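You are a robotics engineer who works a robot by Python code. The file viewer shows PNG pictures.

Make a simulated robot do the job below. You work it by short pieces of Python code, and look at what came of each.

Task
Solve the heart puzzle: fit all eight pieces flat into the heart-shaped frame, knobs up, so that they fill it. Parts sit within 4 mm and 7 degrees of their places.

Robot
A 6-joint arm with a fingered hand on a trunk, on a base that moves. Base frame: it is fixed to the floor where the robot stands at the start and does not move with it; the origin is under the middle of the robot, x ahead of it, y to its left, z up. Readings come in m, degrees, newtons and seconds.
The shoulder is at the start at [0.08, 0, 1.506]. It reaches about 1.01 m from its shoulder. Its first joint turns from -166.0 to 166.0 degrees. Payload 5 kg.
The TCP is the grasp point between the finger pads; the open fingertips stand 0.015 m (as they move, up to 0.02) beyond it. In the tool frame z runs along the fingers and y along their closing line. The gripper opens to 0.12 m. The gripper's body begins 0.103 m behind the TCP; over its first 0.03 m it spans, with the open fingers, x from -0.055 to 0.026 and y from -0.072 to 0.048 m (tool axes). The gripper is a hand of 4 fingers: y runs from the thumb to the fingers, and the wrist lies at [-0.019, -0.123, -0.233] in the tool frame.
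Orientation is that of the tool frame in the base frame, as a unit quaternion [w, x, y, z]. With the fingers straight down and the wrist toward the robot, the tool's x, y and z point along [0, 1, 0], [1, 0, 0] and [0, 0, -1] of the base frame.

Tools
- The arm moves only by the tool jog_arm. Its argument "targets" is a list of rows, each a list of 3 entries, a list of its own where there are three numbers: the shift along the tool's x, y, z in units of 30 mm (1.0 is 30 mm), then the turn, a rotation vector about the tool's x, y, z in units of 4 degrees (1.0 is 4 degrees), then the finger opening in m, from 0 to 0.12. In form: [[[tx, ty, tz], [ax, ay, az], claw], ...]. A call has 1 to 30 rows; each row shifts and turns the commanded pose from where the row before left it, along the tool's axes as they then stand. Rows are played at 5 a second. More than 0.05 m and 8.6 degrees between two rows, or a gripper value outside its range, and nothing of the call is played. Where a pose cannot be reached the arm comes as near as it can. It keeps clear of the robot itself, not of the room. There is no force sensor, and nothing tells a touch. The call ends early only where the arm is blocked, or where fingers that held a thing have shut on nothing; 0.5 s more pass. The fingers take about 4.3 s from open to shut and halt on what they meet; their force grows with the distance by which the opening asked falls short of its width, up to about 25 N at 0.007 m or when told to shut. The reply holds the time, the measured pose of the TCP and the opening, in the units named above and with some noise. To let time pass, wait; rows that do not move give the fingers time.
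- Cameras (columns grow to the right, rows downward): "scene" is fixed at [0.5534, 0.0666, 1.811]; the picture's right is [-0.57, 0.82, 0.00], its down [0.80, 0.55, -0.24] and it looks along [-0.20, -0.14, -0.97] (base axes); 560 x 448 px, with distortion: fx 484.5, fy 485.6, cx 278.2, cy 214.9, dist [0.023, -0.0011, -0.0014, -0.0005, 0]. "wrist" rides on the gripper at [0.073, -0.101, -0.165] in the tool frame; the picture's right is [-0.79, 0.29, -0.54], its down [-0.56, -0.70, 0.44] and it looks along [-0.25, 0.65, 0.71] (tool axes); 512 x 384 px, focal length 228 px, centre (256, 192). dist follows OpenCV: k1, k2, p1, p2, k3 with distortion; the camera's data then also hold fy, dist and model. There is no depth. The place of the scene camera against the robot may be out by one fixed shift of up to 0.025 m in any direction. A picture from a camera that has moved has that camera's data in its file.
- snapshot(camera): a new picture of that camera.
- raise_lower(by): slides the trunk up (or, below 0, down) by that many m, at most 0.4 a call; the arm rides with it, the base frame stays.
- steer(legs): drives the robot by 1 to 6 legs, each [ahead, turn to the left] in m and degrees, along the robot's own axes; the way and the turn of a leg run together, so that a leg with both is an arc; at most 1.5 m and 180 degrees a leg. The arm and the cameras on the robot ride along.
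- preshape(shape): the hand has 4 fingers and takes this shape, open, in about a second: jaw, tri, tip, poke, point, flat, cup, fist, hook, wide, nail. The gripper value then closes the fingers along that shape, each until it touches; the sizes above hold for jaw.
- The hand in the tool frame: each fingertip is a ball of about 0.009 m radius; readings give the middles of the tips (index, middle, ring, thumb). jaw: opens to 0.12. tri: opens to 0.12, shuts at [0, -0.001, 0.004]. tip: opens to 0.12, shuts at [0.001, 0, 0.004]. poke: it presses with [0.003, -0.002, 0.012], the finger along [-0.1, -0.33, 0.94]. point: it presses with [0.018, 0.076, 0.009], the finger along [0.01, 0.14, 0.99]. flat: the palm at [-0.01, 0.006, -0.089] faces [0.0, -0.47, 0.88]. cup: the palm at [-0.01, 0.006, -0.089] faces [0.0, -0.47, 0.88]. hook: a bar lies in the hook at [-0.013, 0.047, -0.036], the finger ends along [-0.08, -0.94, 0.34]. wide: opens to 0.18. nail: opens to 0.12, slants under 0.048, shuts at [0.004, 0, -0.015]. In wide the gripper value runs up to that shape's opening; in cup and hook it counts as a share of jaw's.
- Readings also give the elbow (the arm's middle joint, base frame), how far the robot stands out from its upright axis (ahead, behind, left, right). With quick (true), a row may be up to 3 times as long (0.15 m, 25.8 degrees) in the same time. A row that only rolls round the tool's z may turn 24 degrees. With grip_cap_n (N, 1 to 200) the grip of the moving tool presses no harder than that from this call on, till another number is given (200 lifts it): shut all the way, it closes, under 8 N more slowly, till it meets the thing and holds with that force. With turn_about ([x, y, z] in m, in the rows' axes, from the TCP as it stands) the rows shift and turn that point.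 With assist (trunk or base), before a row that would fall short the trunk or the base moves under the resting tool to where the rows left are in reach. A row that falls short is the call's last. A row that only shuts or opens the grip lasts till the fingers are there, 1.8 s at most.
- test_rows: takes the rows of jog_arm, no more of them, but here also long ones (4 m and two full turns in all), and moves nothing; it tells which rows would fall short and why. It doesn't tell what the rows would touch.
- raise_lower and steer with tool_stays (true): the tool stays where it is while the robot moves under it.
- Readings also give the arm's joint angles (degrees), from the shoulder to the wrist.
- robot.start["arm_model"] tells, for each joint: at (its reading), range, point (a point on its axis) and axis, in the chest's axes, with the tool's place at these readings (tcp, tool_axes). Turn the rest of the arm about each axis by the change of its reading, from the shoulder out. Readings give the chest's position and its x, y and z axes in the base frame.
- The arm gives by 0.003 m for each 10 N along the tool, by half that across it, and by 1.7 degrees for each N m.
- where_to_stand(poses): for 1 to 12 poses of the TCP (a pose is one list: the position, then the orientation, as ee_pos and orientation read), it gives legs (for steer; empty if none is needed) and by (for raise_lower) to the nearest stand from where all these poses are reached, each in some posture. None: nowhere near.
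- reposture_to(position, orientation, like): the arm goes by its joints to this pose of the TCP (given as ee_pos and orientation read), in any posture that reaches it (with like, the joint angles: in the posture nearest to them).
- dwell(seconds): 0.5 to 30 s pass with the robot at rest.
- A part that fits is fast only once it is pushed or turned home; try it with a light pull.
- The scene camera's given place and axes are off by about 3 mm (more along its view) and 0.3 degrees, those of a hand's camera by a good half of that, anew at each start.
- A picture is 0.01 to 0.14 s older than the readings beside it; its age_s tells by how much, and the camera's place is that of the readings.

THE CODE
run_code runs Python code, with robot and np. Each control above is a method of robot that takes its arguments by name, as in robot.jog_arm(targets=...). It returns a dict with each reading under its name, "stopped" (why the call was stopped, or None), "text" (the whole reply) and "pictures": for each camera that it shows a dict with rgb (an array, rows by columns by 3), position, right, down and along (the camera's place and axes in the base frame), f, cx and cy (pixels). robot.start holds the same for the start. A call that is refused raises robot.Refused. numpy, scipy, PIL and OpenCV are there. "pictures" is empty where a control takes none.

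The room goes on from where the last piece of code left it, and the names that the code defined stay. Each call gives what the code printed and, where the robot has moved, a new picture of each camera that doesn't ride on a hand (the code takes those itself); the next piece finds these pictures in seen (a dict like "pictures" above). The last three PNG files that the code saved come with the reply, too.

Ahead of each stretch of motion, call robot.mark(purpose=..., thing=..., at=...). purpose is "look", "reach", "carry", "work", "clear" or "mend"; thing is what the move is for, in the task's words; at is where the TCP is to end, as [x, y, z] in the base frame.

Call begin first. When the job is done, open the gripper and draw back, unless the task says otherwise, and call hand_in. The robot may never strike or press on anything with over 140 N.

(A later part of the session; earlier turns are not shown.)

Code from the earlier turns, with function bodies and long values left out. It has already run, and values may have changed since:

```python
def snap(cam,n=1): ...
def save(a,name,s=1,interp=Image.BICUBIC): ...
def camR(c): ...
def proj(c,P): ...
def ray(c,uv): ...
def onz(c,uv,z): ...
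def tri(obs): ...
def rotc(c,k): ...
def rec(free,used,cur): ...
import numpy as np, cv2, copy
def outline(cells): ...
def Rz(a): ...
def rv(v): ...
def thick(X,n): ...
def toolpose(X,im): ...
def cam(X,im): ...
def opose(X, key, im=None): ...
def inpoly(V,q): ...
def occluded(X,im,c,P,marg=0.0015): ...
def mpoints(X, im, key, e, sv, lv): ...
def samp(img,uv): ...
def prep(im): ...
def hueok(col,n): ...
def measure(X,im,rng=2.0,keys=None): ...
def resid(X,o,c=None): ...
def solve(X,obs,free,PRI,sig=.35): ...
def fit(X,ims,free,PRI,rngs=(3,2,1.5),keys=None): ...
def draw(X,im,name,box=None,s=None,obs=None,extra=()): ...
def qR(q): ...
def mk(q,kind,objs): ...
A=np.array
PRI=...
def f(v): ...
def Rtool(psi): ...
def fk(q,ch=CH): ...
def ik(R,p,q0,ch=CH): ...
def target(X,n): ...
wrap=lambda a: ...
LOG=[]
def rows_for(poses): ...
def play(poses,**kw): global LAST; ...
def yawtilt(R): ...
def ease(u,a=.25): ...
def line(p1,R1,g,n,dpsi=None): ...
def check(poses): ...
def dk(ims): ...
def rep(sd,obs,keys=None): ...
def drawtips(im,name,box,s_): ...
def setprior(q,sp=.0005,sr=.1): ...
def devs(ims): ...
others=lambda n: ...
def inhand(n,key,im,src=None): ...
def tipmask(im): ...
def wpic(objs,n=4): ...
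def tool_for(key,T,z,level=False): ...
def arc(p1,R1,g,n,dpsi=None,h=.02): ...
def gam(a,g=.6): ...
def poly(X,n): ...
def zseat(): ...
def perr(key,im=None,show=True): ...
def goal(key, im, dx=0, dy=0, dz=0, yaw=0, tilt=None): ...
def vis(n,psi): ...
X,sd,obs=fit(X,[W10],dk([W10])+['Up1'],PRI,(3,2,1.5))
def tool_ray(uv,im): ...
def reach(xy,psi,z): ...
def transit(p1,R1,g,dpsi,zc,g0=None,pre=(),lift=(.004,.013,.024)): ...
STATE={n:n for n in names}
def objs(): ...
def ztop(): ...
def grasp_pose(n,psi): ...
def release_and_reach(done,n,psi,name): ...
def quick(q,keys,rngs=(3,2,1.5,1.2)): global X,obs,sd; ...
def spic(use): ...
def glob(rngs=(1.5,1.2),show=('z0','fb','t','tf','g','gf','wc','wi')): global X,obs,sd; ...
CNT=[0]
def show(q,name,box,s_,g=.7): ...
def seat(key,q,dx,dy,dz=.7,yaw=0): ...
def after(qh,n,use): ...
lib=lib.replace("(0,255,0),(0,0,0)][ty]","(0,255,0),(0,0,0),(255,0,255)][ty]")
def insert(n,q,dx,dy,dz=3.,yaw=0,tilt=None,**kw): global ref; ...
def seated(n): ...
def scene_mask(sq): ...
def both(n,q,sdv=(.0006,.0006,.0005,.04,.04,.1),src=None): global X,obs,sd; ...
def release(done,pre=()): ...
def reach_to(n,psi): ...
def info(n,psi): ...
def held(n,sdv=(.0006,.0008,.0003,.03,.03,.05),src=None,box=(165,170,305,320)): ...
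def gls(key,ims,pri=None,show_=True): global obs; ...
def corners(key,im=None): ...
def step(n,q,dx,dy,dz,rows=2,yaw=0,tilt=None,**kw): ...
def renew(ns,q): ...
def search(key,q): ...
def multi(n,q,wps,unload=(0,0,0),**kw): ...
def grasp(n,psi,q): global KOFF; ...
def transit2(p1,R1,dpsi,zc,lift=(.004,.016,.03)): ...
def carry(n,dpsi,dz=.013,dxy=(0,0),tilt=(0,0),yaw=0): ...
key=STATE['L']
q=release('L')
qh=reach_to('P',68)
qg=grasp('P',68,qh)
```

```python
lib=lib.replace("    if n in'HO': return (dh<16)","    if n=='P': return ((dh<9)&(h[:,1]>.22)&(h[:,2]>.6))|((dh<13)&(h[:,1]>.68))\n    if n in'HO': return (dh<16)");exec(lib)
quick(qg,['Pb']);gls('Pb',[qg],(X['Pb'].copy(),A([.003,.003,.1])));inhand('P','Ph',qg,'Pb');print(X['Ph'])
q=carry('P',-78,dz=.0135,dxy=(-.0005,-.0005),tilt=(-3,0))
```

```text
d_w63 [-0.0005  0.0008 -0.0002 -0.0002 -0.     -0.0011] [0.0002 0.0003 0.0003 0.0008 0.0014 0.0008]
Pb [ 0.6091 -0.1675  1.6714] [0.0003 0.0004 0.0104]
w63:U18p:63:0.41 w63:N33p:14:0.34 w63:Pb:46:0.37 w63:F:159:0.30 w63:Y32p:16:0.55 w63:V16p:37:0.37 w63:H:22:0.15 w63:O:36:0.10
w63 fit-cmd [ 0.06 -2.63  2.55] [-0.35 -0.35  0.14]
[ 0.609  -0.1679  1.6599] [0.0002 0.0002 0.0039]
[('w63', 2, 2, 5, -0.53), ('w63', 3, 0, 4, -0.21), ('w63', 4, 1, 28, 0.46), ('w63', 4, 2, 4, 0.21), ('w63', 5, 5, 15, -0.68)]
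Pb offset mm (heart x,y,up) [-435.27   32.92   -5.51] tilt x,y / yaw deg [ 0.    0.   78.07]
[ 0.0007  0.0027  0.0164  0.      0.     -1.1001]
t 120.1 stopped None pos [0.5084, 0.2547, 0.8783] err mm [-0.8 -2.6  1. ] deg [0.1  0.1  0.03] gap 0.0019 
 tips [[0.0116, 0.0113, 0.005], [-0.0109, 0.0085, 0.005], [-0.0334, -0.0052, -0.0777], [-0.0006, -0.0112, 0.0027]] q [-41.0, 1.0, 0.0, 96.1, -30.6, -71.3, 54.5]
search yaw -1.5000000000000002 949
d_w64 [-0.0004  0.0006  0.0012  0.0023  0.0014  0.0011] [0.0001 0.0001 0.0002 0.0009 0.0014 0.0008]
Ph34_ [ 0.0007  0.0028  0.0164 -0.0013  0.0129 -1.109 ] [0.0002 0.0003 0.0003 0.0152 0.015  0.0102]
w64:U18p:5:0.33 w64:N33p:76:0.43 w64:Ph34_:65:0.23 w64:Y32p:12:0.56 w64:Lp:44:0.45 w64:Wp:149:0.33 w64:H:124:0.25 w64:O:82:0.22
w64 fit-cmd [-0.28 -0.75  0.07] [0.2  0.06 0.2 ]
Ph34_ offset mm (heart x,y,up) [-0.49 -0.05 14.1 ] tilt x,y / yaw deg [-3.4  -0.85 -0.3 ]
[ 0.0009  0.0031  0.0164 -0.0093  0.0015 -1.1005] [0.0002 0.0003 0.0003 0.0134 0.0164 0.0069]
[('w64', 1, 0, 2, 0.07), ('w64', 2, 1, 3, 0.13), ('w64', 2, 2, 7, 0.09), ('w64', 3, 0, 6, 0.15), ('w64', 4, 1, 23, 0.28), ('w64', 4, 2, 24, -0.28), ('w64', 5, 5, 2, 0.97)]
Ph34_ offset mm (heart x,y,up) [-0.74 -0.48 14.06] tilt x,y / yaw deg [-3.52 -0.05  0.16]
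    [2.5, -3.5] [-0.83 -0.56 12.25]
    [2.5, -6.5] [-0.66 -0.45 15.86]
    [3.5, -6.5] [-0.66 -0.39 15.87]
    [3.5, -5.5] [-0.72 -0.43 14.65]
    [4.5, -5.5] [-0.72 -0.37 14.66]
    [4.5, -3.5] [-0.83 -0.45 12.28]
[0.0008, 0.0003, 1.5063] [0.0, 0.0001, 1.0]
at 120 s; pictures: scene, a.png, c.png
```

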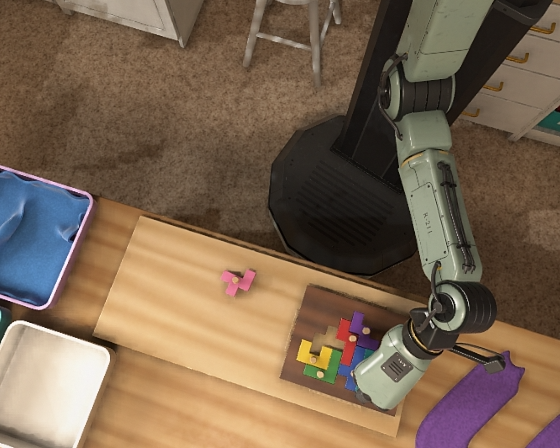

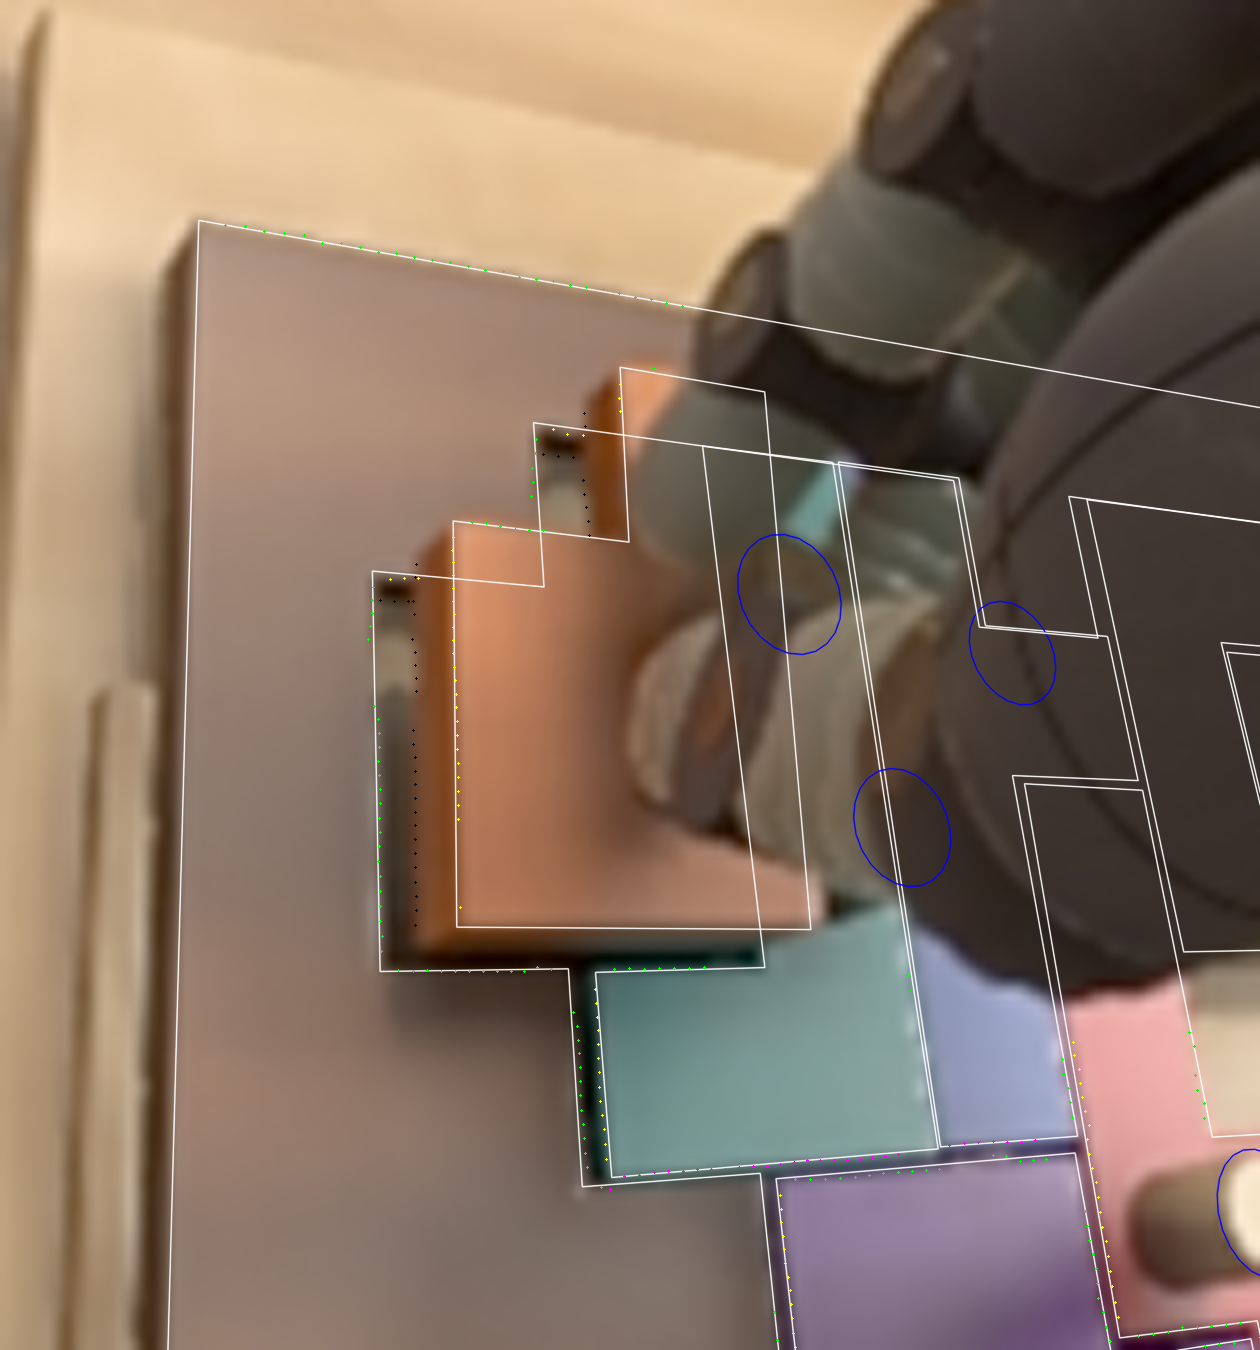

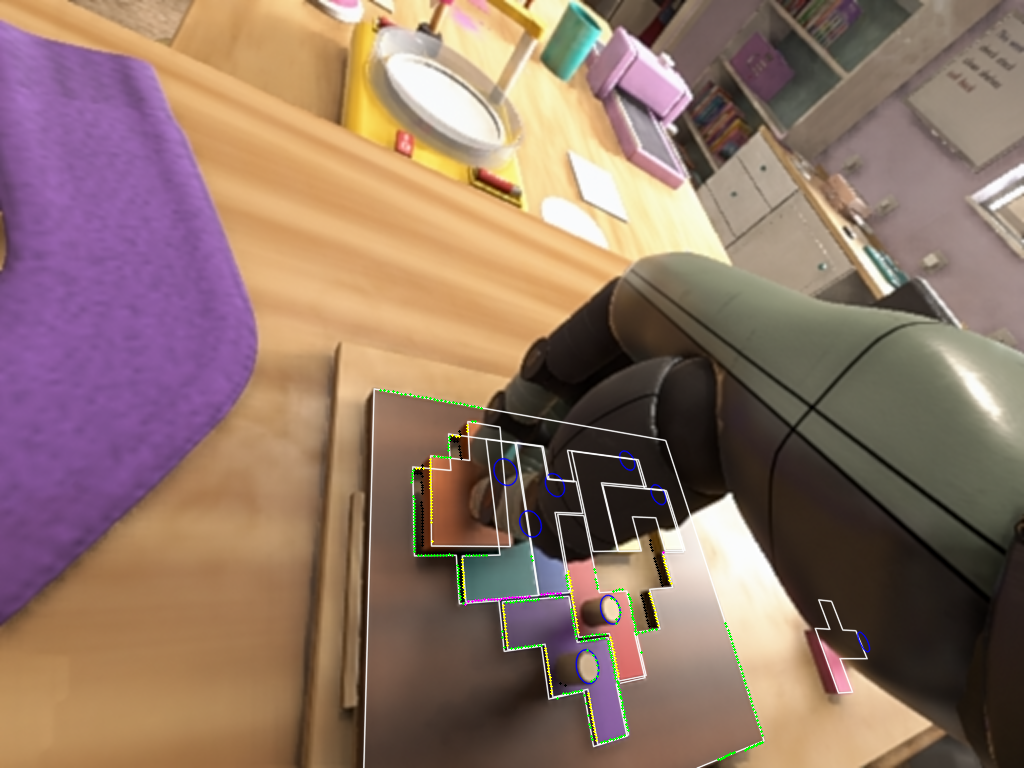

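```python
key=STATE['P'];xs=X[key].copy();glob();X[key]=xs;gls(key,[q])
tl=(-3.5,0)
q=multi('P',q,[(-.35,-.6,12.2,0,tl),(-.35,-.6,10,0,tl),(-.45,-.6,8.3,0,tl),(-.45,-.5,7.,0,tl)],sdv=(.0003,.0003,.0003,.015,.015,.03))
```

```text
{'z0': [832.78], 'fb': [5.47], 't': [8.82], 'tf': [6.73], 'g': [0.6], 'gf': [0.25], 'wc': [-0.44, -1.53, 1.24, 0.26, -1.32, 0.98], 'wi': [-1.48, -0.75, 4.29, 0.58]}
U18p offset mm (heart x,y,up) [0.16 0.3  0.  ] tilt x,y / yaw deg [0.   0.   0.05]
N33p offset mm (heart x,y,up) [-0.12 -0.46  0.  ] tilt x,y / yaw deg [ 0.    0.   -0.55]
Y32p offset mm (heart x,y,up) [-0.14 -0.25  0.  ] tilt x,y / yaw deg [0.   0.   0.17]
Lp offset mm (heart x,y,up) [-0.78  0.06  0.  ] tilt x,y / yaw deg [0.   0.   0.52]
V16p offset mm (heart x,y,up) [-0.34  0.17  0.  ] tilt x,y / yaw deg [0.   0.   0.31]
Wp offset mm (heart x,y,up) [0.28 0.28 0.  ] tilt x,y / yaw deg [0.   0.   0.37]
[ 0.0009  0.0031  0.0164 -0.0092  0.0022 -1.1006] [0.0002 0.0003 0.0003 0.0135 0.0164 0.0069]
[('w64', 1, 0, 2, 0.02), ('w64', 2, 1, 3, 0.12), ('w64', 2, 2, 7, 0.08), ('w64', 3, 0, 6, 0.11), ('w64', 4, 1, 23, 0.27), ('w64', 4, 2, 24, -0.27), ('w64', 5, 5, 2, 0.92)]
Ph34_ offset mm (heart x,y,up) [-0.74 -0.55 14.  ] tilt x,y / yaw deg [-3.53 -0.06  0.14]
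t 121.2 stopped None pos [0.5094, 0.2556, 0.8691] err mm [ 0.3 -2.  -1.2] deg [0.16 0.09 0.25] gap 0.0024 
 tips [[0.0116, 0.0113, 0.005], [-0.0109, 0.0085, 0.005], [-0.0334, -0.0052, -0.0777], [-0.0003, -0.0118, 0.0039]] q [-40.9, 1.0, 0.0, 95.0, -30.7, -70.3, 55.1]
d_w65 [-0.0006 -0.0007 -0.      0.0019  0.0013  0.001 ] [0.0001 0.0001 0.0002 0.0009 0.0013 0.0007]
Ph35_ [ 0.0009  0.0029  0.0165 -0.0084  0.0088 -1.1142] [0.0002 0.0002 0.0003 0.0125 0.0127 0.0102]
w65:U18p:5:0.31 w65:N33p:77:0.35 w65:Ph35_:61:0.62 w65:Y32p:6:0.73 w65:Lp:41:0.49 w65:Wp:144:0.33 w65:H:132:0.22 w65:O:79:0.21
w65 fit-cmd [ 0.05 -1.36 -0.05] [0.21 0.07 0.35]
Ph35_ offset mm (heart x,y,up) [-0.74 -0.53  6.82] tilt x,y / yaw deg [-3.62 -0.43 -0.6 ]
[ 0.0011  0.003   0.0165 -0.009   0.0067 -1.0965] [0.0002 0.0002 0.0003 0.0115 0.0127 0.0068]
[('w65', 1, 0, 2, -0.03), ('w65', 2, 1, 4, 0.37), ('w65', 2, 2, 2, 0.6), ('w65', 3, 0, 7, -0.01), ('w65', 4, 1, 22, 0.35), ('w65', 4, 2, 15, -1.07)]
Ph35_ offset mm (heart x,y,up) [-0.67 -0.74  6.91] tilt x,y / yaw deg [-3.6  -0.28  0.41]
Ph34_ offset mm (heart x,y,up) [-0.98 -0.65  6.93] tilt x,y / yaw deg [-3.49 -0.05  0.17]
    [2.5, -3.5] [-0.88 -0.87  5.02]
    [2.5, -6.5] [-0.46 -0.75  8.71]
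    [3.5, -6.5] [-0.46 -0.61  8.79]
    [3.5, -5.5] [-0.6  -0.65  7.54]
    [4.5, -5.5] [-0.6  -0.51  7.63]
    [4.5, -3.5] [-0.88 -0.58  5.19]
chest [0.0001, 0.001, 1.5055] [0.0, 0.0001, 1.0]
at 121 s; pictures: scene, a.png
```

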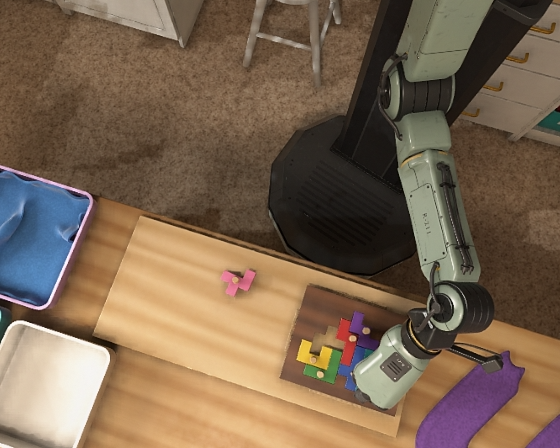

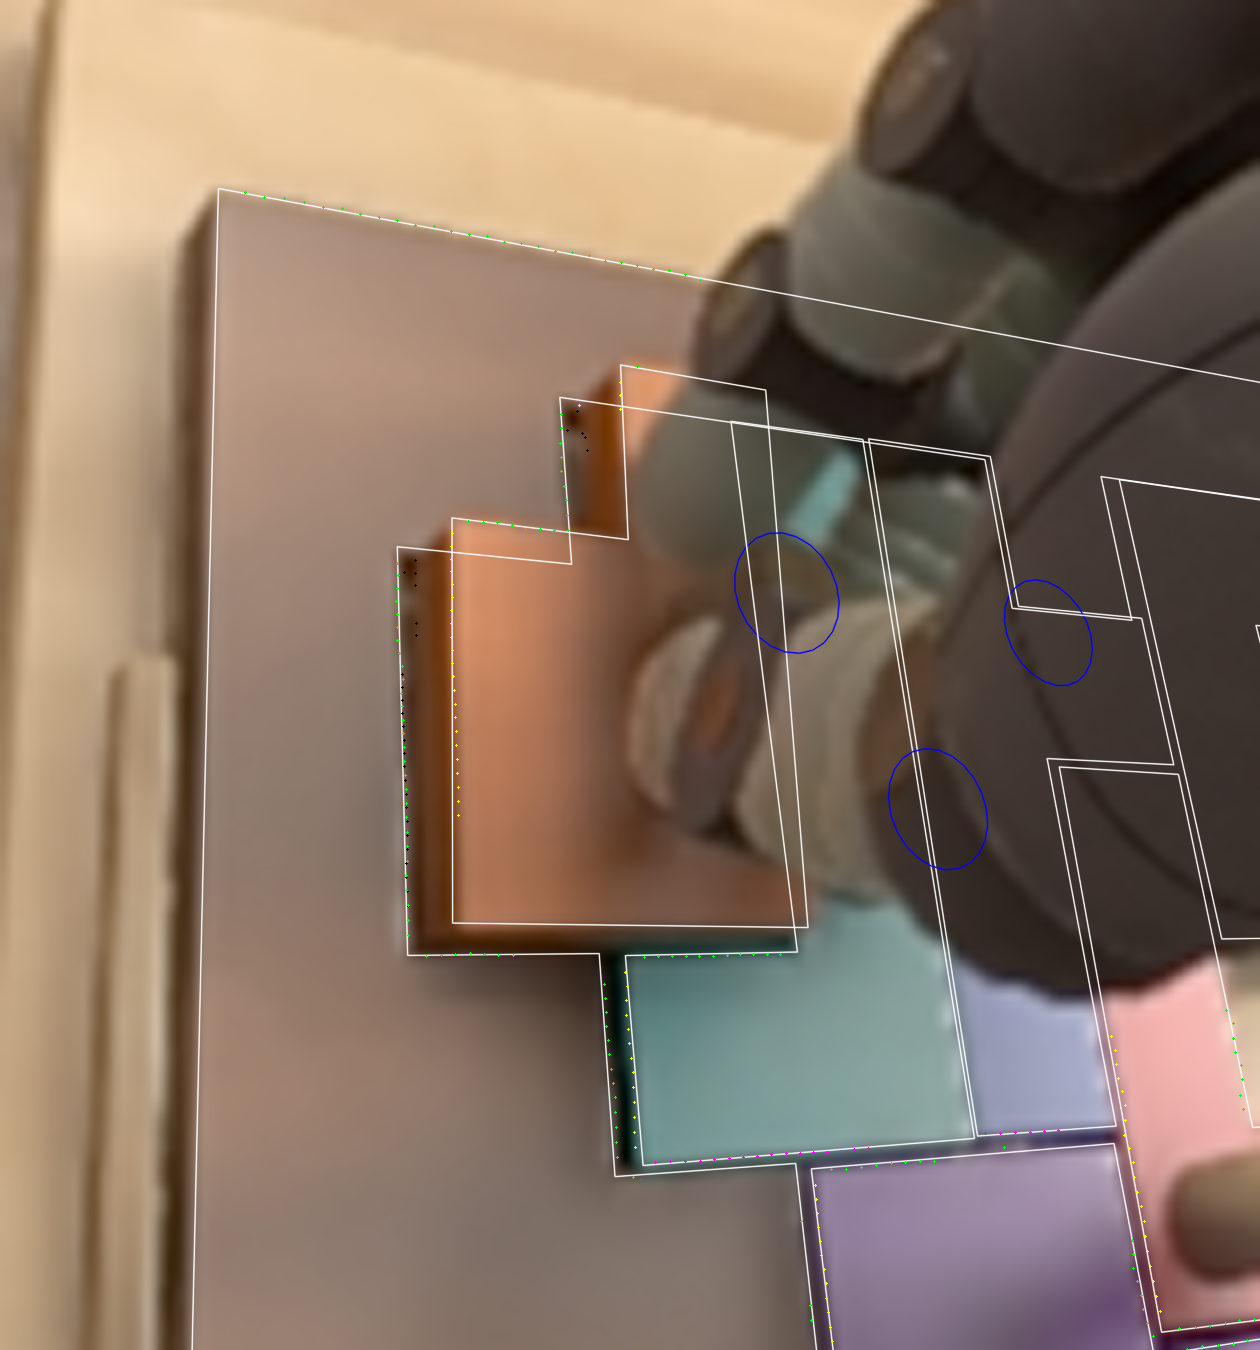

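```python
X[STATE['P']]=X['Ph34_'].copy()
q=multi('P',q,[(-.55,.35,6.7,0,(-3.4,0)),(-.5,.4,5.6,0,(-3.,0)),(-.5,.35,4.3,0,(-2.3,0)),(-.5,.3,3.,0,(-1.4,0))],sdv=(.0003,.0003,.0003,.015,.015,.03))
```

```text
t 122.4 stopped None pos [0.5094, 0.2574, 0.8648] err mm [ 0.5 -0.7 -1.7] deg [0.03 0.13 0.09] gap 0.0024 
 tips [[0.0116, 0.0113, 0.005], [-0.0109, 0.0085, 0.005], [-0.0334, -0.0052, -0.0777], [-0.0003, -0.0118, 0.0039]] q [-40.7, 2.3, 0.0, 93.6, -29.7, -72.1, 54.2]
d_w66 [-0.0009 -0.0003 -0.0006  0.0028  0.0002  0.001 ] [0.0001 0.0001 0.0002 0.0008 0.0013 0.0007]
Ph36_ [ 0.001   0.0031  0.0164 -0.0142  0.0044 -1.1132] [0.0002 0.0002 0.0003 0.0127 0.0137 0.012 ]
w66:U18p:3:0.35 w66:N33p:77:0.37 w66:Ph36_:34:0.25 w66:Y32p:8:0.57 w66:Lp:40:0.45 w66:Wp:150:0.34 w66:H:139:0.32 w66:O:98:0.23
w66 fit-cmd [-0.32 -1.05 -0.7 ] [0.08 0.18 0.18]
Ph36_ offset mm (heart x,y,up) [-0.07  0.41  2.34] tilt x,y / yaw deg [-1.57  0.11 -0.88]
[ 0.001   0.0032  0.0165 -0.0179  0.0031 -1.1147] [0.0002 0.0002 0.0003 0.0118 0.0136 0.0084]
[('w66', 1, 0, 2, -0.03), ('w66', 2, 1, 3, -0.08), ('w66', 3, 0, 6, 0.09), ('w66', 4, 1, 17, -0.04), ('w66', 5, 5, 6, 0.52)]
Ph36_ offset mm (heart x,y,up) [-0.16  0.35  2.32] tilt x,y / yaw deg [-1.73  0.28 -0.97]
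Ph35_ offset mm (heart x,y,up) [-0.14  0.62  2.35] tilt x,y / yaw deg [-1.26  0.11 -0.16]
    [2.5, -3.5] [0.34 0.49 1.48]
    [2.5, -6.5] [-0.65  0.53  3.26]
    [3.5, -6.5] [-0.65  0.21  3.17]
    [3.5, -5.5] [-0.32  0.2   2.57]
    [4.5, -5.5] [-0.32 -0.14  2.48]
    [4.5, -3.5] [ 0.33 -0.16  1.3 ]
chest [0.0003, 0.0011, 1.5055] [0.0002, 0.0001, 1.0]
at 122 s; pictures: scene, a.png
```

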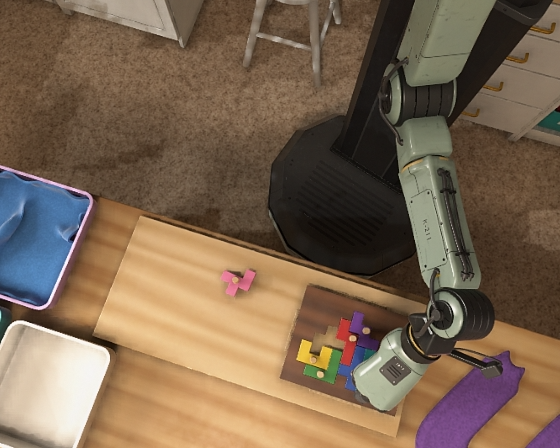

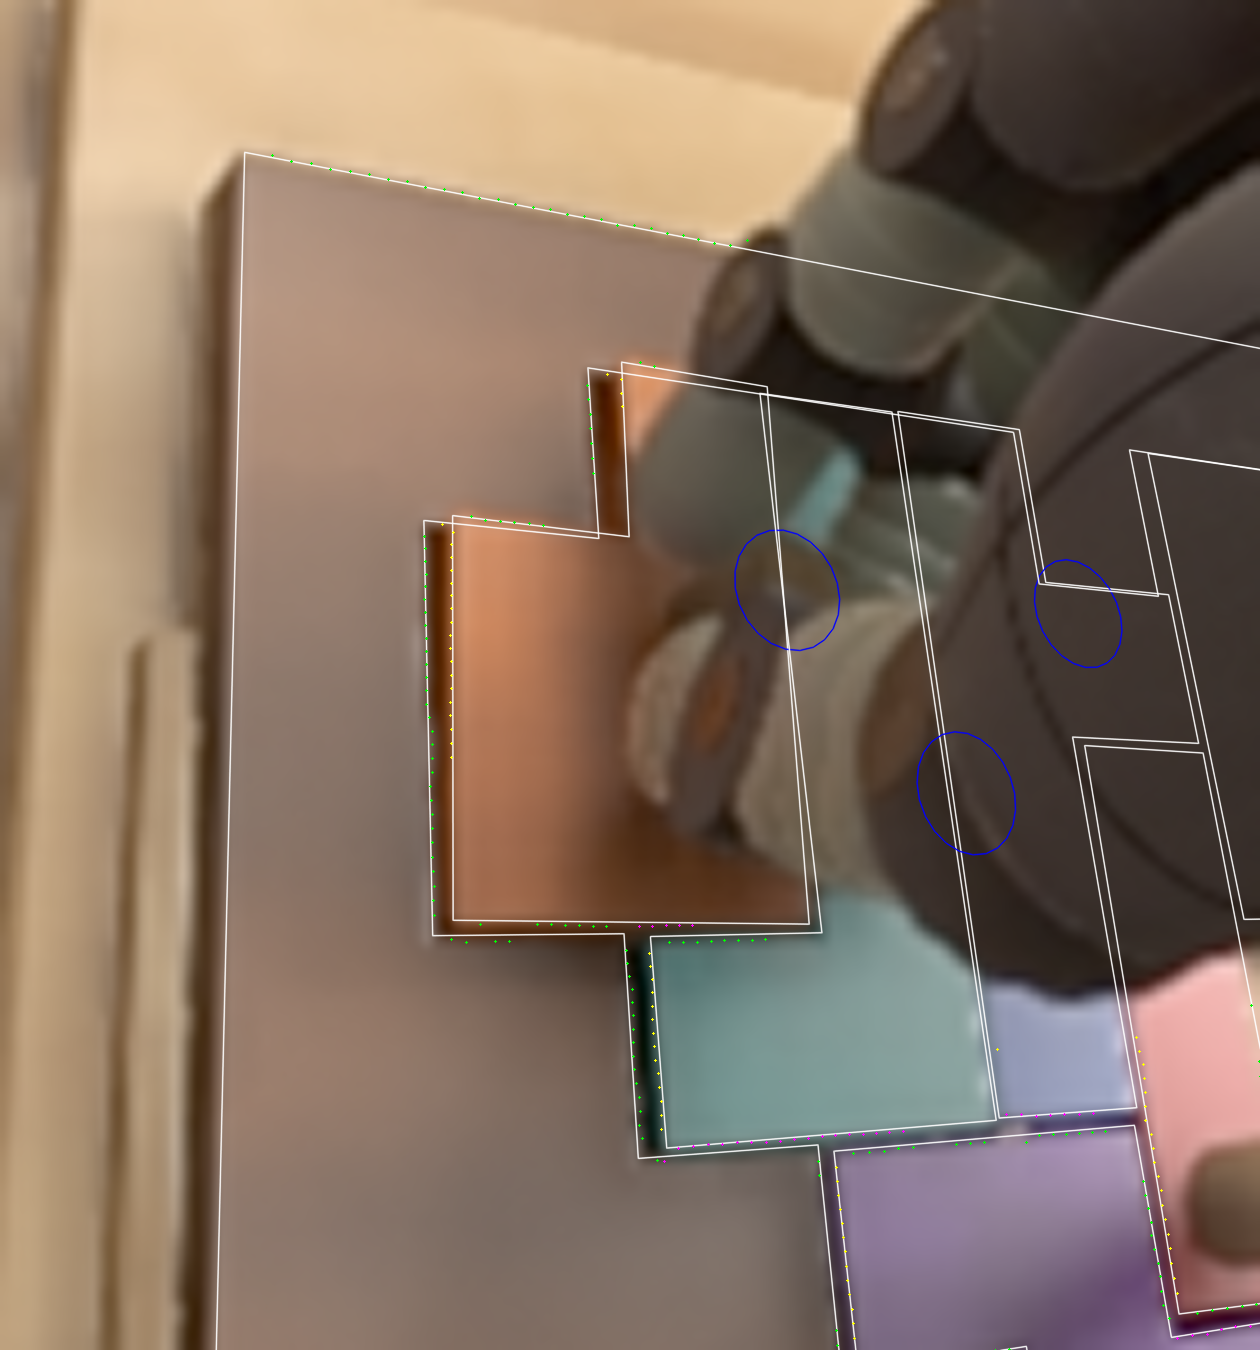

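```python
import inspect
key=STATE['P']; perr(key,q)
q=release('P',[(*goal(key,q,-.1,.1,.8,-.6,(-.4,0)),0.)])
```

```text
Ph36_ offset mm (heart x,y,up) [-0.16  0.35  2.32] tilt x,y / yaw deg [-1.73  0.28 -0.97]
t 122.9 stopped None pos [0.5092, 0.2574, 0.8645] err mm [-0.5 -0.9 -0.6] deg [ 0.01 -0.16 -0.27] gap 0.0024 
 tips [[0.0116, 0.0113, 0.005], [-0.0109, 0.0085, 0.005], [-0.0334, -0.0052, -0.0777], [-0.0003, -0.0118, 0.0039]] q [-40.4, 2.9, 0.0, 93.0, -28.8, -72.9, 53.4]
t 124.4 stopped None pos [0.5089, 0.2573, 0.8647] err mm [-0.8 -1.  -0.4] deg [ 0.17 -0.17 -0.36] gap 0.0106 
 tips [[0.0113, 0.0154, 0.0051], [-0.0106, 0.0153, 0.005], [-0.0329, -0.0075, -0.0685], [0.0006, -0.0165, 0.0038]] q [-40.3, 2.9, 0.0, 93.0, -28.8, -72.9, 53.4]
d_w67 [-0.0005 -0.0002  0.0002  0.0034 -0.0021  0.0009] [0.0001 0.0001 0.0002 0.0008 0.0013 0.0008]
Pp [0.5118 0.2577 6.5757] [0.0003 0.0002 0.0141]
w67:N33p:64:0.37 w67:Pp:35:0.16 w67:Lp:38:0.26 w67:Wp:141:0.35 w67:H:113:0.33 w67:O:93:0.18
w67 fit-cmd [-0.73 -1.11 -0.32] [ 0.1  -0.14 -0.18]
Pp offset mm (heart x,y,up) [0.19 1.02 0.  ] tilt x,y / yaw deg [ 0.    0.   -0.29]
at 124 s; pictures: scene, a.png
```

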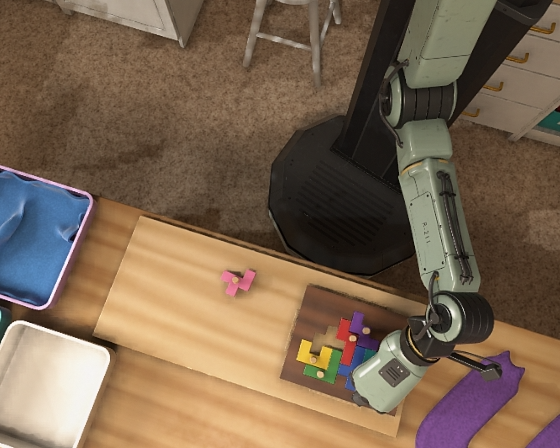

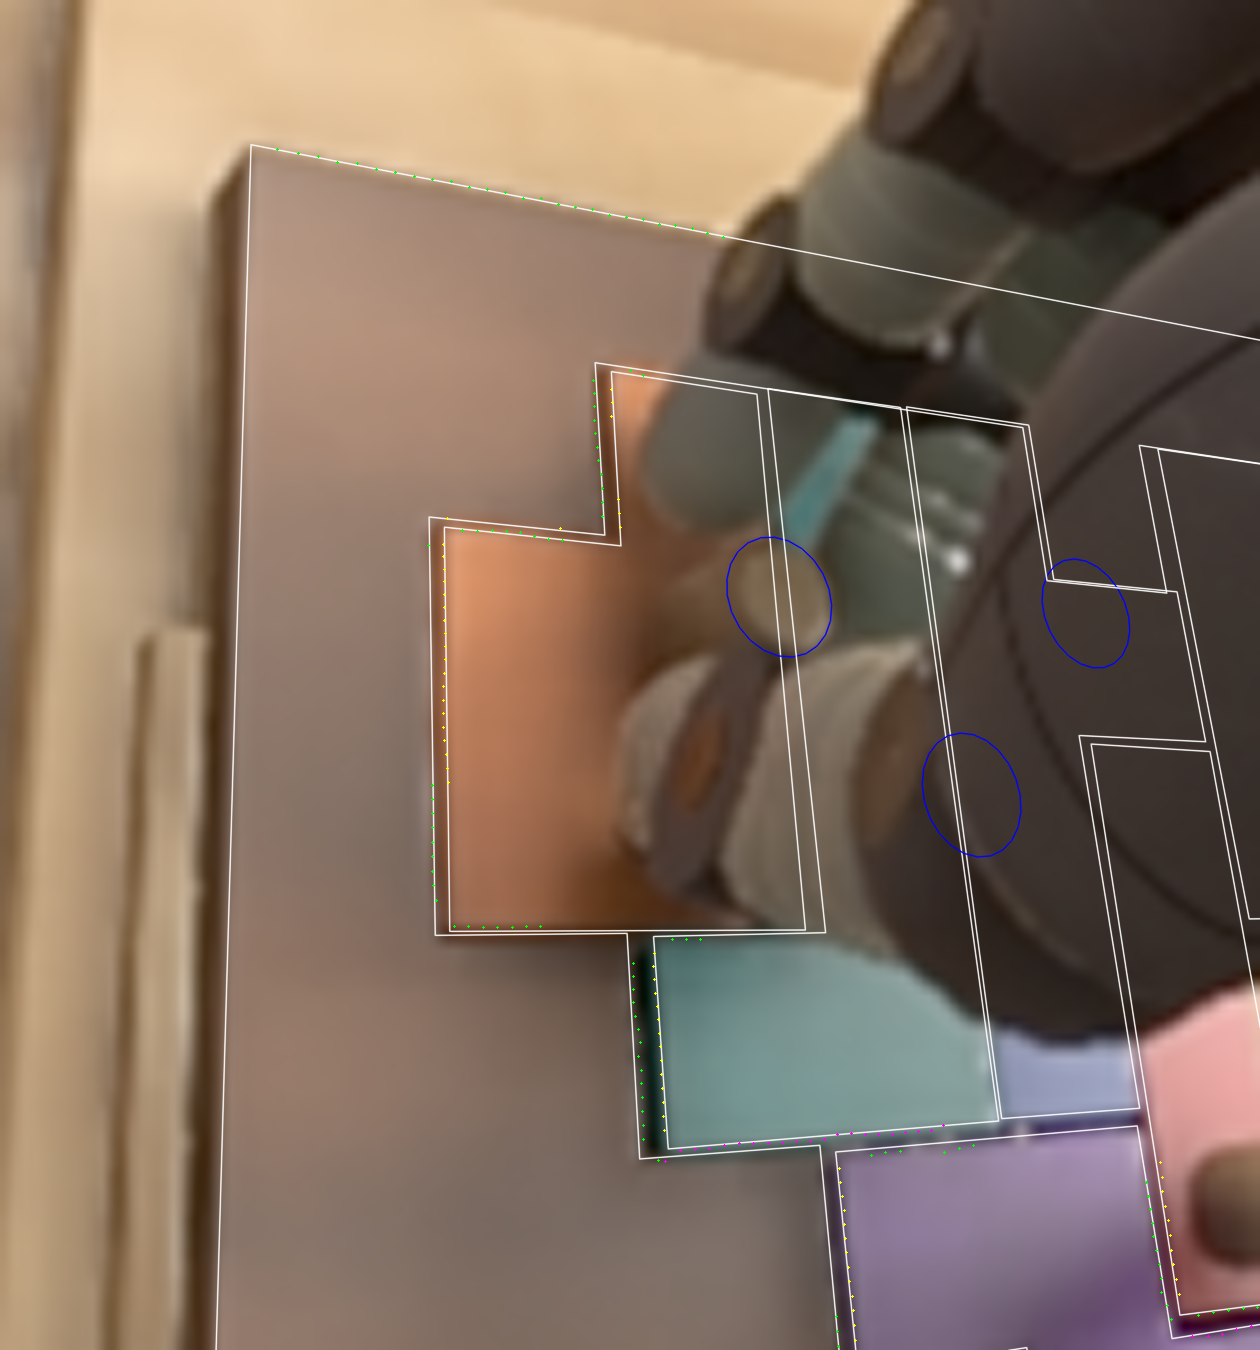

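```python
T=target(X,'F');print(X['F'],T,np.degrees(T[2]-X['F'][2])%360)
for psi in (-100,-90,-75,-60):
    print(psi,reach(X['F'][:2],psi,.86),reach(T[:2],psi+np.degrees(T[2]-X['F'][2])%360,.865))
for psi in (60,75,90,105):
    print(psi,reach(X['F'][:2],psi,.86),reach(T[:2],psi+np.degrees(T[2]-X['F'][2])%360-360,.865))
print(robot.start['arm_model'])
for c,r in LOG:
    print(r['clock'],np.round(yawtilt(c['R'])[0]),c['p'],c['g'],r['joint angles'])
```

```text
[ 0.5099 -0.0615  1.7548] [0.5039 0.1506 5.0099] 186.50030117432007
-100 (array([  -8.,    8.,   86.,  -36., -104.,  102.]), np.float64(0.0)) (array([ -3.,   8.,  87.,  37., -90., -81.]), np.float64(0.0))
-90 (array([ -9.,   5.,  90., -37., -99.,  94.]), np.float64(0.0)) (array([ -4.,  11.,  83.,  37., -95., -90.]), np.float64(0.0))
-75 (array([ -8.,   0.,  95., -37., -90.,  81.]), np.float64(0.0)) (array([  -5.,   16.,   76.,   36., -102., -102.]), np.float64(0.0))
-60 (array([ -6.,  -4., 100., -34., -81.,  67.]), np.float64(0.0)) (array([  -7.,   20.,   70.,   33., -107., -114.]), np.float64(0.0))
60 (array([ 25.,   6.,  88.,  37., -91., -83.]), np.float64(0.0)) (array([ -31.,   23.,   63.,  -23., -115.,  139.]), np.float64(0.0155))
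75 (array([ 24.,  11.,  82.,  37., -98., -95.]), np.float64(0.0)) (array([ -33.,   18.,   73.,  -30., -114.,  125.]), np.float64(0.0))
90 (array([  22.,   15.,   76.,   35., -104., -107.]), np.float64(0.0)) (array([ -35.,   14.,   79.,  -34., -109.,  111.]), np.float64(0.0))
105 (array([  20.,   19.,   70.,   32., -110., -119.]), np.float64(0.0)) (array([ -36.,    9.,   86.,  -37., -102.,   98.]), np.float64(0.0))
{'at': [58.14, 28.4, 0.0, 100.66, 31.92, -104.87, -43.03], 'range': [[-164.0, 164.0], [-66.0, 124.0], [0.0, 0.0], [2.0, 147.0], [-164.0, 164.0], [-115.0, 115.0], [-172.0, 172.0]], 'point': [[0.0799, 0.0002, 0.1051], [0.0799, 0.0002, 0.0001], [0.1106, -0.0491, -0.1074], [0.2001, -0.1932, -0.3396], [0.2575, -0.2856, -0.3011], [0.3523, -0.4381, -0.1555], [0.3944, -0.4381, -0.2114]], 'axis': [[0.0001, -0.0002, -1.0], [-0.8494, -0.5278, 0.0], [0.0, 0.0, 0.0], [-0.8494, -0.5278, 0.0], [0.4098, -0.6594, 0.6302], [-0.545, -0.731, -0.4105], [0.6018, -0.0002, -0.7986]], 'slides': [False, False, False, False, False, False, False], 'tcp': [0.4752, -0.4187, -0.3885], 'tool_axes': [[0.0001, 1.0, -0.0002], [1.0, -0.0001, 0.0], [0.0, -0.0002, -1.0]]}
3.4 -42.0 [ 0.5117 -0.3141  0.9718] 0.05 [37.1, 6.2, 0.0, 107.3, -2.8, -76.7, 4.5]
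5.2 -65.0 [ 0.5273 -0.2645  0.8957] 0.032 [23.3, 4.3, 0.0, 96.6, -24.7, -72.9, 43.1]
6.8 -65.0 [ 0.5253 -0.2597  0.8587] 0.022 [22.8, 3.6, 0.0, 91.3, -25.7, -67.7, 46.2]
8.7 -65.0 [ 0.5253 -0.2597  0.8572] 0.0 [22.8, 3.7, 0.0, 90.9, -25.8, -67.4, 46.3]
10.0 -65.0 [ 0.5253 -0.2597  0.8872] 0.0 [22.8, 3.6, 0.0, 96.1, -24.9, -72.1, 44.0]
15.4 89.0 [0.5451 0.1387 0.8885] 0.0 [-1.8, 15.0, 0.0, 81.4, 37.0, -93.8, -84.1]
16.7 90.0 [0.5465 0.1441 0.8703] 0.0 [-2.3, 15.4, 0.0, 77.7, 37.1, -91.2, -86.7]
17.7 90.0 [0.5465 0.144  0.8637] 0.0 [-2.4, 15.4, 0.0, 76.7, 37.1, -90.4, -87.1]
18.5 91.0 [0.5474 0.1427 0.8606] 0.0 [-2.3, 15.8, 0.0, 75.8, 37.1, -90.4, -87.8]
19.1 91.0 [0.5475 0.1422 0.862 ] 0.0 [-2.1, 15.7, 0.0, 76.0, 37.1, -90.5, -88.0]
20.6 91.0 [0.5475 0.1422 0.862 ] 0.012 [-2.1, 15.7, 0.0, 76.0, 37.1, -90.5, -87.9]
25.3 -25.0 [ 0.6789 -0.1095  0.8811] 0.024 [9.0, 15.1, 0.0, 80.1, -11.1, -59.9, 18.6]
28.2 -25.0 [ 0.6797 -0.1083  0.8557] 0.0 [8.8, 15.4, 0.0, 75.5, -11.7, -55.7, 19.8]
31.2 -3.0 [0.5593 0.1704 0.8755] 0.0 [-24.0, 1.1, 0.0, 97.0, -17.8, -65.4, 30.3]
32.0 -2.0 [0.5599 0.1697 0.8727] 0.0 [-23.2, 0.9, 0.0, 96.7, -16.2, -64.2, 27.6]
33.1 -2.0 [0.5597 0.1699 0.8657] 0.0 [-23.2, 1.0, 0.0, 95.5, -16.3, -63.2, 28.0]
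33.8 -2.0 [0.5597 0.1701 0.8635] 0.0 [-23.2, 1.0, 0.0, 95.2, -16.4, -62.8, 28.1]
35.3 -2.0 [0.5597 0.1701 0.8635] 0.012 [-23.2, 1.0, 0.0, 95.2, -16.4, -62.8, 28.1]
38.9 -85.0 [0.503  0.0052 0.8813] 0.024 [-17.6, 4.5, 0.0, 94.0, -37.1, -104.2, 95.0]
41.5 -85.0 [0.5026 0.0059 0.8564] 0.0 [-17.7, 4.4, 0.0, 90.1, -36.6, -101.0, 97.5]
47.8 112.0 [0.5234 0.2183 0.8747] 0.0 [-12.4, 20.4, 0.0, 71.1, 36.5, -96.9, -96.9]
48.9 114.0 [0.5236 0.219  0.8665] 0.0 [-12.6, 21.5, 0.0, 68.2, 36.3, -96.6, -99.6]
49.6 114.0 [0.5239 0.2184 0.8635] 0.0 [-12.6, 21.5, 0.0, 67.6, 36.2, -96.2, -99.9]
50.3 114.0 [0.5241 0.2178 0.8632] 0.0 [-12.5, 21.6, 0.0, 67.4, 36.2, -96.1, -100.1]
51.8 114.0 [0.5241 0.2178 0.8632] 0.012 [-12.5, 21.5, 0.0, 67.5, 36.2, -96.1, -100.0]
55.2 45.0 [ 0.5044 -0.1451  0.8809] 0.024 [35.2, 6.9, 0.0, 90.9, 36.5, -90.5, -77.4]
57.9 45.0 [ 0.5049 -0.1442  0.8555] 0.0 [35.0, 6.9, 0.0, 86.9, 36.4, -87.0, -79.9]
61.6 130.0 [0.475  0.1813 0.8758] 0.0 [-11.5, 17.4, 0.0, 75.5, 34.1, -109.4, -112.0]
62.5 129.0 [0.4746 0.1806 0.8745] 0.0 [-10.8, 18.7, 0.0, 72.5, 35.4, -109.9, -111.1]
63.5 129.0 [0.4747 0.1807 0.8685] 0.0 [-10.8, 18.7, 0.0, 72.1, 35.3, -109.3, -111.6]
64.1 129.0 [0.4747 0.1807 0.8745] 0.0 [-10.8, 18.6, 0.0, 72.8, 35.4, -110.0, -111.1]
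65.2 124.0 [0.4747 0.1816 0.8713] 0.0 [-11.6, 17.2, 0.0, 75.3, 33.5, -107.6, -105.3]
66.2 124.0 [0.4752 0.1818 0.8677] 0.0 [-10.4, 17.7, 0.0, 73.2, 35.6, -107.2, -107.1]
67.1 125.0 [0.4755 0.1816 0.8648] 0.0 [-9.9, 17.3, 0.0, 73.0, 36.5, -106.6, -108.8]
67.6 126.0 [0.4757 0.181  0.8639] 0.0 [-9.5, 17.2, 0.0, 72.9, 37.0, -106.5, -110.1]
69.0 126.0 [0.4757 0.181  0.8639] 0.012 [-9.6, 17.3, 0.0, 72.7, 36.9, -106.6, -110.5]
74.5 -22.0 [ 0.626  -0.0176  0.8807] 0.024 [-1.3, 6.1, 0.0, 91.7, -15.3, -64.0, 26.2]
77.0 -22.0 [ 0.626  -0.017   0.8562] 0.0 [-1.3, 6.2, 0.0, 87.8, -15.9, -60.2, 27.4]
81.1 68.0 [0.4473 0.1946 0.877 ] 0.0 [-14.5, -5.1, 0.0, 104.6, 26.6, -77.2, -55.0]
82.1 58.0 [0.4475 0.1943 0.8746] 0.0 [-15.2, -7.6, 0.0, 106.2, 24.1, -71.2, -45.8]
82.9 60.0 [0.4463 0.1942 0.8706] 0.0 [-14.8, -7.4, 0.0, 105.4, 25.0, -71.4, -48.0]
83.8 61.0 [0.4462 0.195  0.8681] 0.0 [-13.2, -7.2, 0.0, 104.4, 28.3, -71.7, -50.3]
84.9 62.0 [0.4472 0.1946 0.8676] 0.0 [-12.2, -6.8, 0.0, 103.6, 30.1, -72.5, -52.0]
85.6 64.0 [0.4471 0.196  0.871 ] 0.0 [-13.0, -5.8, 0.0, 103.4, 29.1, -74.3, -52.7]
86.6 64.0 [0.447  0.1949 0.8678] 0.0 [-11.6, -6.1, 0.0, 102.5, 31.6, -73.5, -54.4]
87.2 63.0 [0.4464 0.1936 0.8652] 0.0 [-10.0, -6.4, 0.0, 101.6, 34.1, -72.9, -55.8]
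88.7 63.0 [0.4464 0.1936 0.8652] 0.012 [-10.0, -6.4, 0.0, 101.6, 34.1, -72.9, -55.8]
94.2 -78.0 [ 0.7025 -0.1996  0.881 ] 0.024 [8.3, 31.6, 0.0, 54.0, -36.0, -74.2, 76.5]
97.1 -78.0 [ 0.7032 -0.1971  0.8556] 0.0 [8.0, 33.0, 0.0, 47.1, -37.2, -69.9, 80.2]
103.6 105.0 [0.4989 0.232  0.8775] 0.0 [-13.6, 13.4, 0.0, 81.5, 38.0, -92.9, -89.9]
104.9 96.0 [0.499  0.2331 0.8738] 0.0 [-12.7, 10.9, 0.0, 83.6, 39.1, -87.8, -83.1]
106.1 97.0 [0.4987 0.2319 0.8693] 0.0 [-12.6, 10.7, 0.0, 83.0, 39.4, -87.3, -84.4]
107.2 96.0 [0.4985 0.2319 0.8661] 0.0 [-13.0, 11.0, 0.0, 82.3, 38.5, -87.1, -83.2]
107.8 95.0 [0.4992 0.2316 0.864 ] 0.0 [-13.4, 11.7, 0.0, 81.5, 37.2, -87.4, -81.2]
109.3 95.0 [0.4992 0.2316 0.864 ] 0.012 [-13.4, 11.7, 0.0, 81.6, 37.1, -87.4, -81.2]
112.9 68.0 [ 0.6081 -0.1698  0.8809] 0.024 [30.4, 30.8, 0.0, 55.3, 36.6, -91.9, -99.3]
115.9 68.0 [ 0.6084 -0.168   0.8554] 0.0 [30.1, 31.9, 0.0, 49.2, 36.4, -87.6, -102.1]
120.1 -10.0 [0.5092 0.2573 0.8773] 0.0 [-41.0, 1.0, 0.0, 96.1, -30.6, -71.3, 54.5]
121.2 -10.0 [0.5091 0.2576 0.8703] 0.0 [-40.9, 1.0, 0.0, 95.0, -30.7, -70.3, 55.1]
122.4 -10.0 [0.5089 0.2581 0.8665] 0.0 [-40.7, 2.3, 0.0, 93.6, -29.7, -72.1, 54.2]
122.9 -10.0 [0.5097 0.2583 0.8651] 0.0 [-40.4, 2.9, 0.0, 93.0, -28.8, -72.9, 53.4]
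124.4 -10.0 [0.5097 0.2583 0.8651] 0.012 [-40.3, 2.9, 0.0, 93.0, -28.8, -72.9, 53.4]
at 124 s; pictures: none, as the robot has not moved
```

```python
qh=reach_to('F',-75)
```

```text
t 127.4 stopped None pos [0.5085, -0.0619, 0.8812] err mm [-0.9 -2.6  0.1] deg [ 0.13 -0.1   0.17] gap 0.0214 
 tips [[0.012, 0.0213, 0.0049], [-0.0117, 0.0211, 0.0055], [-0.0329, -0.0083, -0.0654], [-0.0005, -0.0217, 0.0039]] q [-7.8, 0.0, 0.0, 99.0, -36.5, -92.6, 78.9]
d_w68 [-0.0004 -0.0004  0.0008 -0.0006  0.0002 -0.0003] [0.0005 0.0005 0.0004 0.0017 0.0017 0.0017]
F [ 0.51   -0.0618  1.7553] [0.0005 0.0006 0.0049]
w68:F:149:0.30
w68 fit-cmd [-0.49 -2.14 -0.37] [ 0.12 -0.11  0.19]
{'z0': [832.78], 'fb': [5.47], 't': [8.79], 'tf': [6.7], 'g': [0.6], 'gf': [0.25], 'wc': [-0.45, -1.58, 1.23, 0.25, -1.17, 0.95], 'wi': [-1.3, -0.93, 4.27, 0.77]}
U18p offset mm (heart x,y,up) [0.16 0.31 0.  ] tilt x,y / yaw deg [0.   0.   0.05]
N33p offset mm (heart x,y,up) [-0.15 -0.45  0.  ] tilt x,y / yaw deg [ 0.    0.   -0.48]
Pp offset mm (heart x,y,up) [0.19 0.83 0.  ] tilt x,y / yaw deg [ 0.    0.   -0.11]
Y32p offset mm (heart x,y,up) [-0.18 -0.23  0.  ] tilt x,y / yaw deg [0.  0.  0.1]
Lp offset mm (heart x,y,up) [-0.84  0.12  0.  ] tilt x,y / yaw deg [0.  0.  0.4]
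V16p offset mm (heart x,y,up) [-0.35  0.17  0.  ] tilt x,y / yaw deg [0.   0.   0.31]
Wp offset mm (heart x,y,up) [0.28 0.26 0.  ] tilt x,y / yaw deg [0.   0.   0.38]
F [ 0.5099 -0.0615  1.7552] [0.0001 0.0001 0.002 ]
w68:F:149:0.30 s69:U18p:84:0.27 s69:N33p:68:0.32 s69:Pp:69:0.30 s69:F:10:0.31 s69:Y32p:78:0.31 s69:Lp:61:0.32 s69:V16p:68:0.33 s69:Wp:62:0.31 s69:H:94:0.36 s69:O:239:0.29
w68 fit-cmd [-0.56 -1.91 -0.46] [ 0.13 -0.11  0.19]
at 127 s; pictures: scene, a.png, b.png
```

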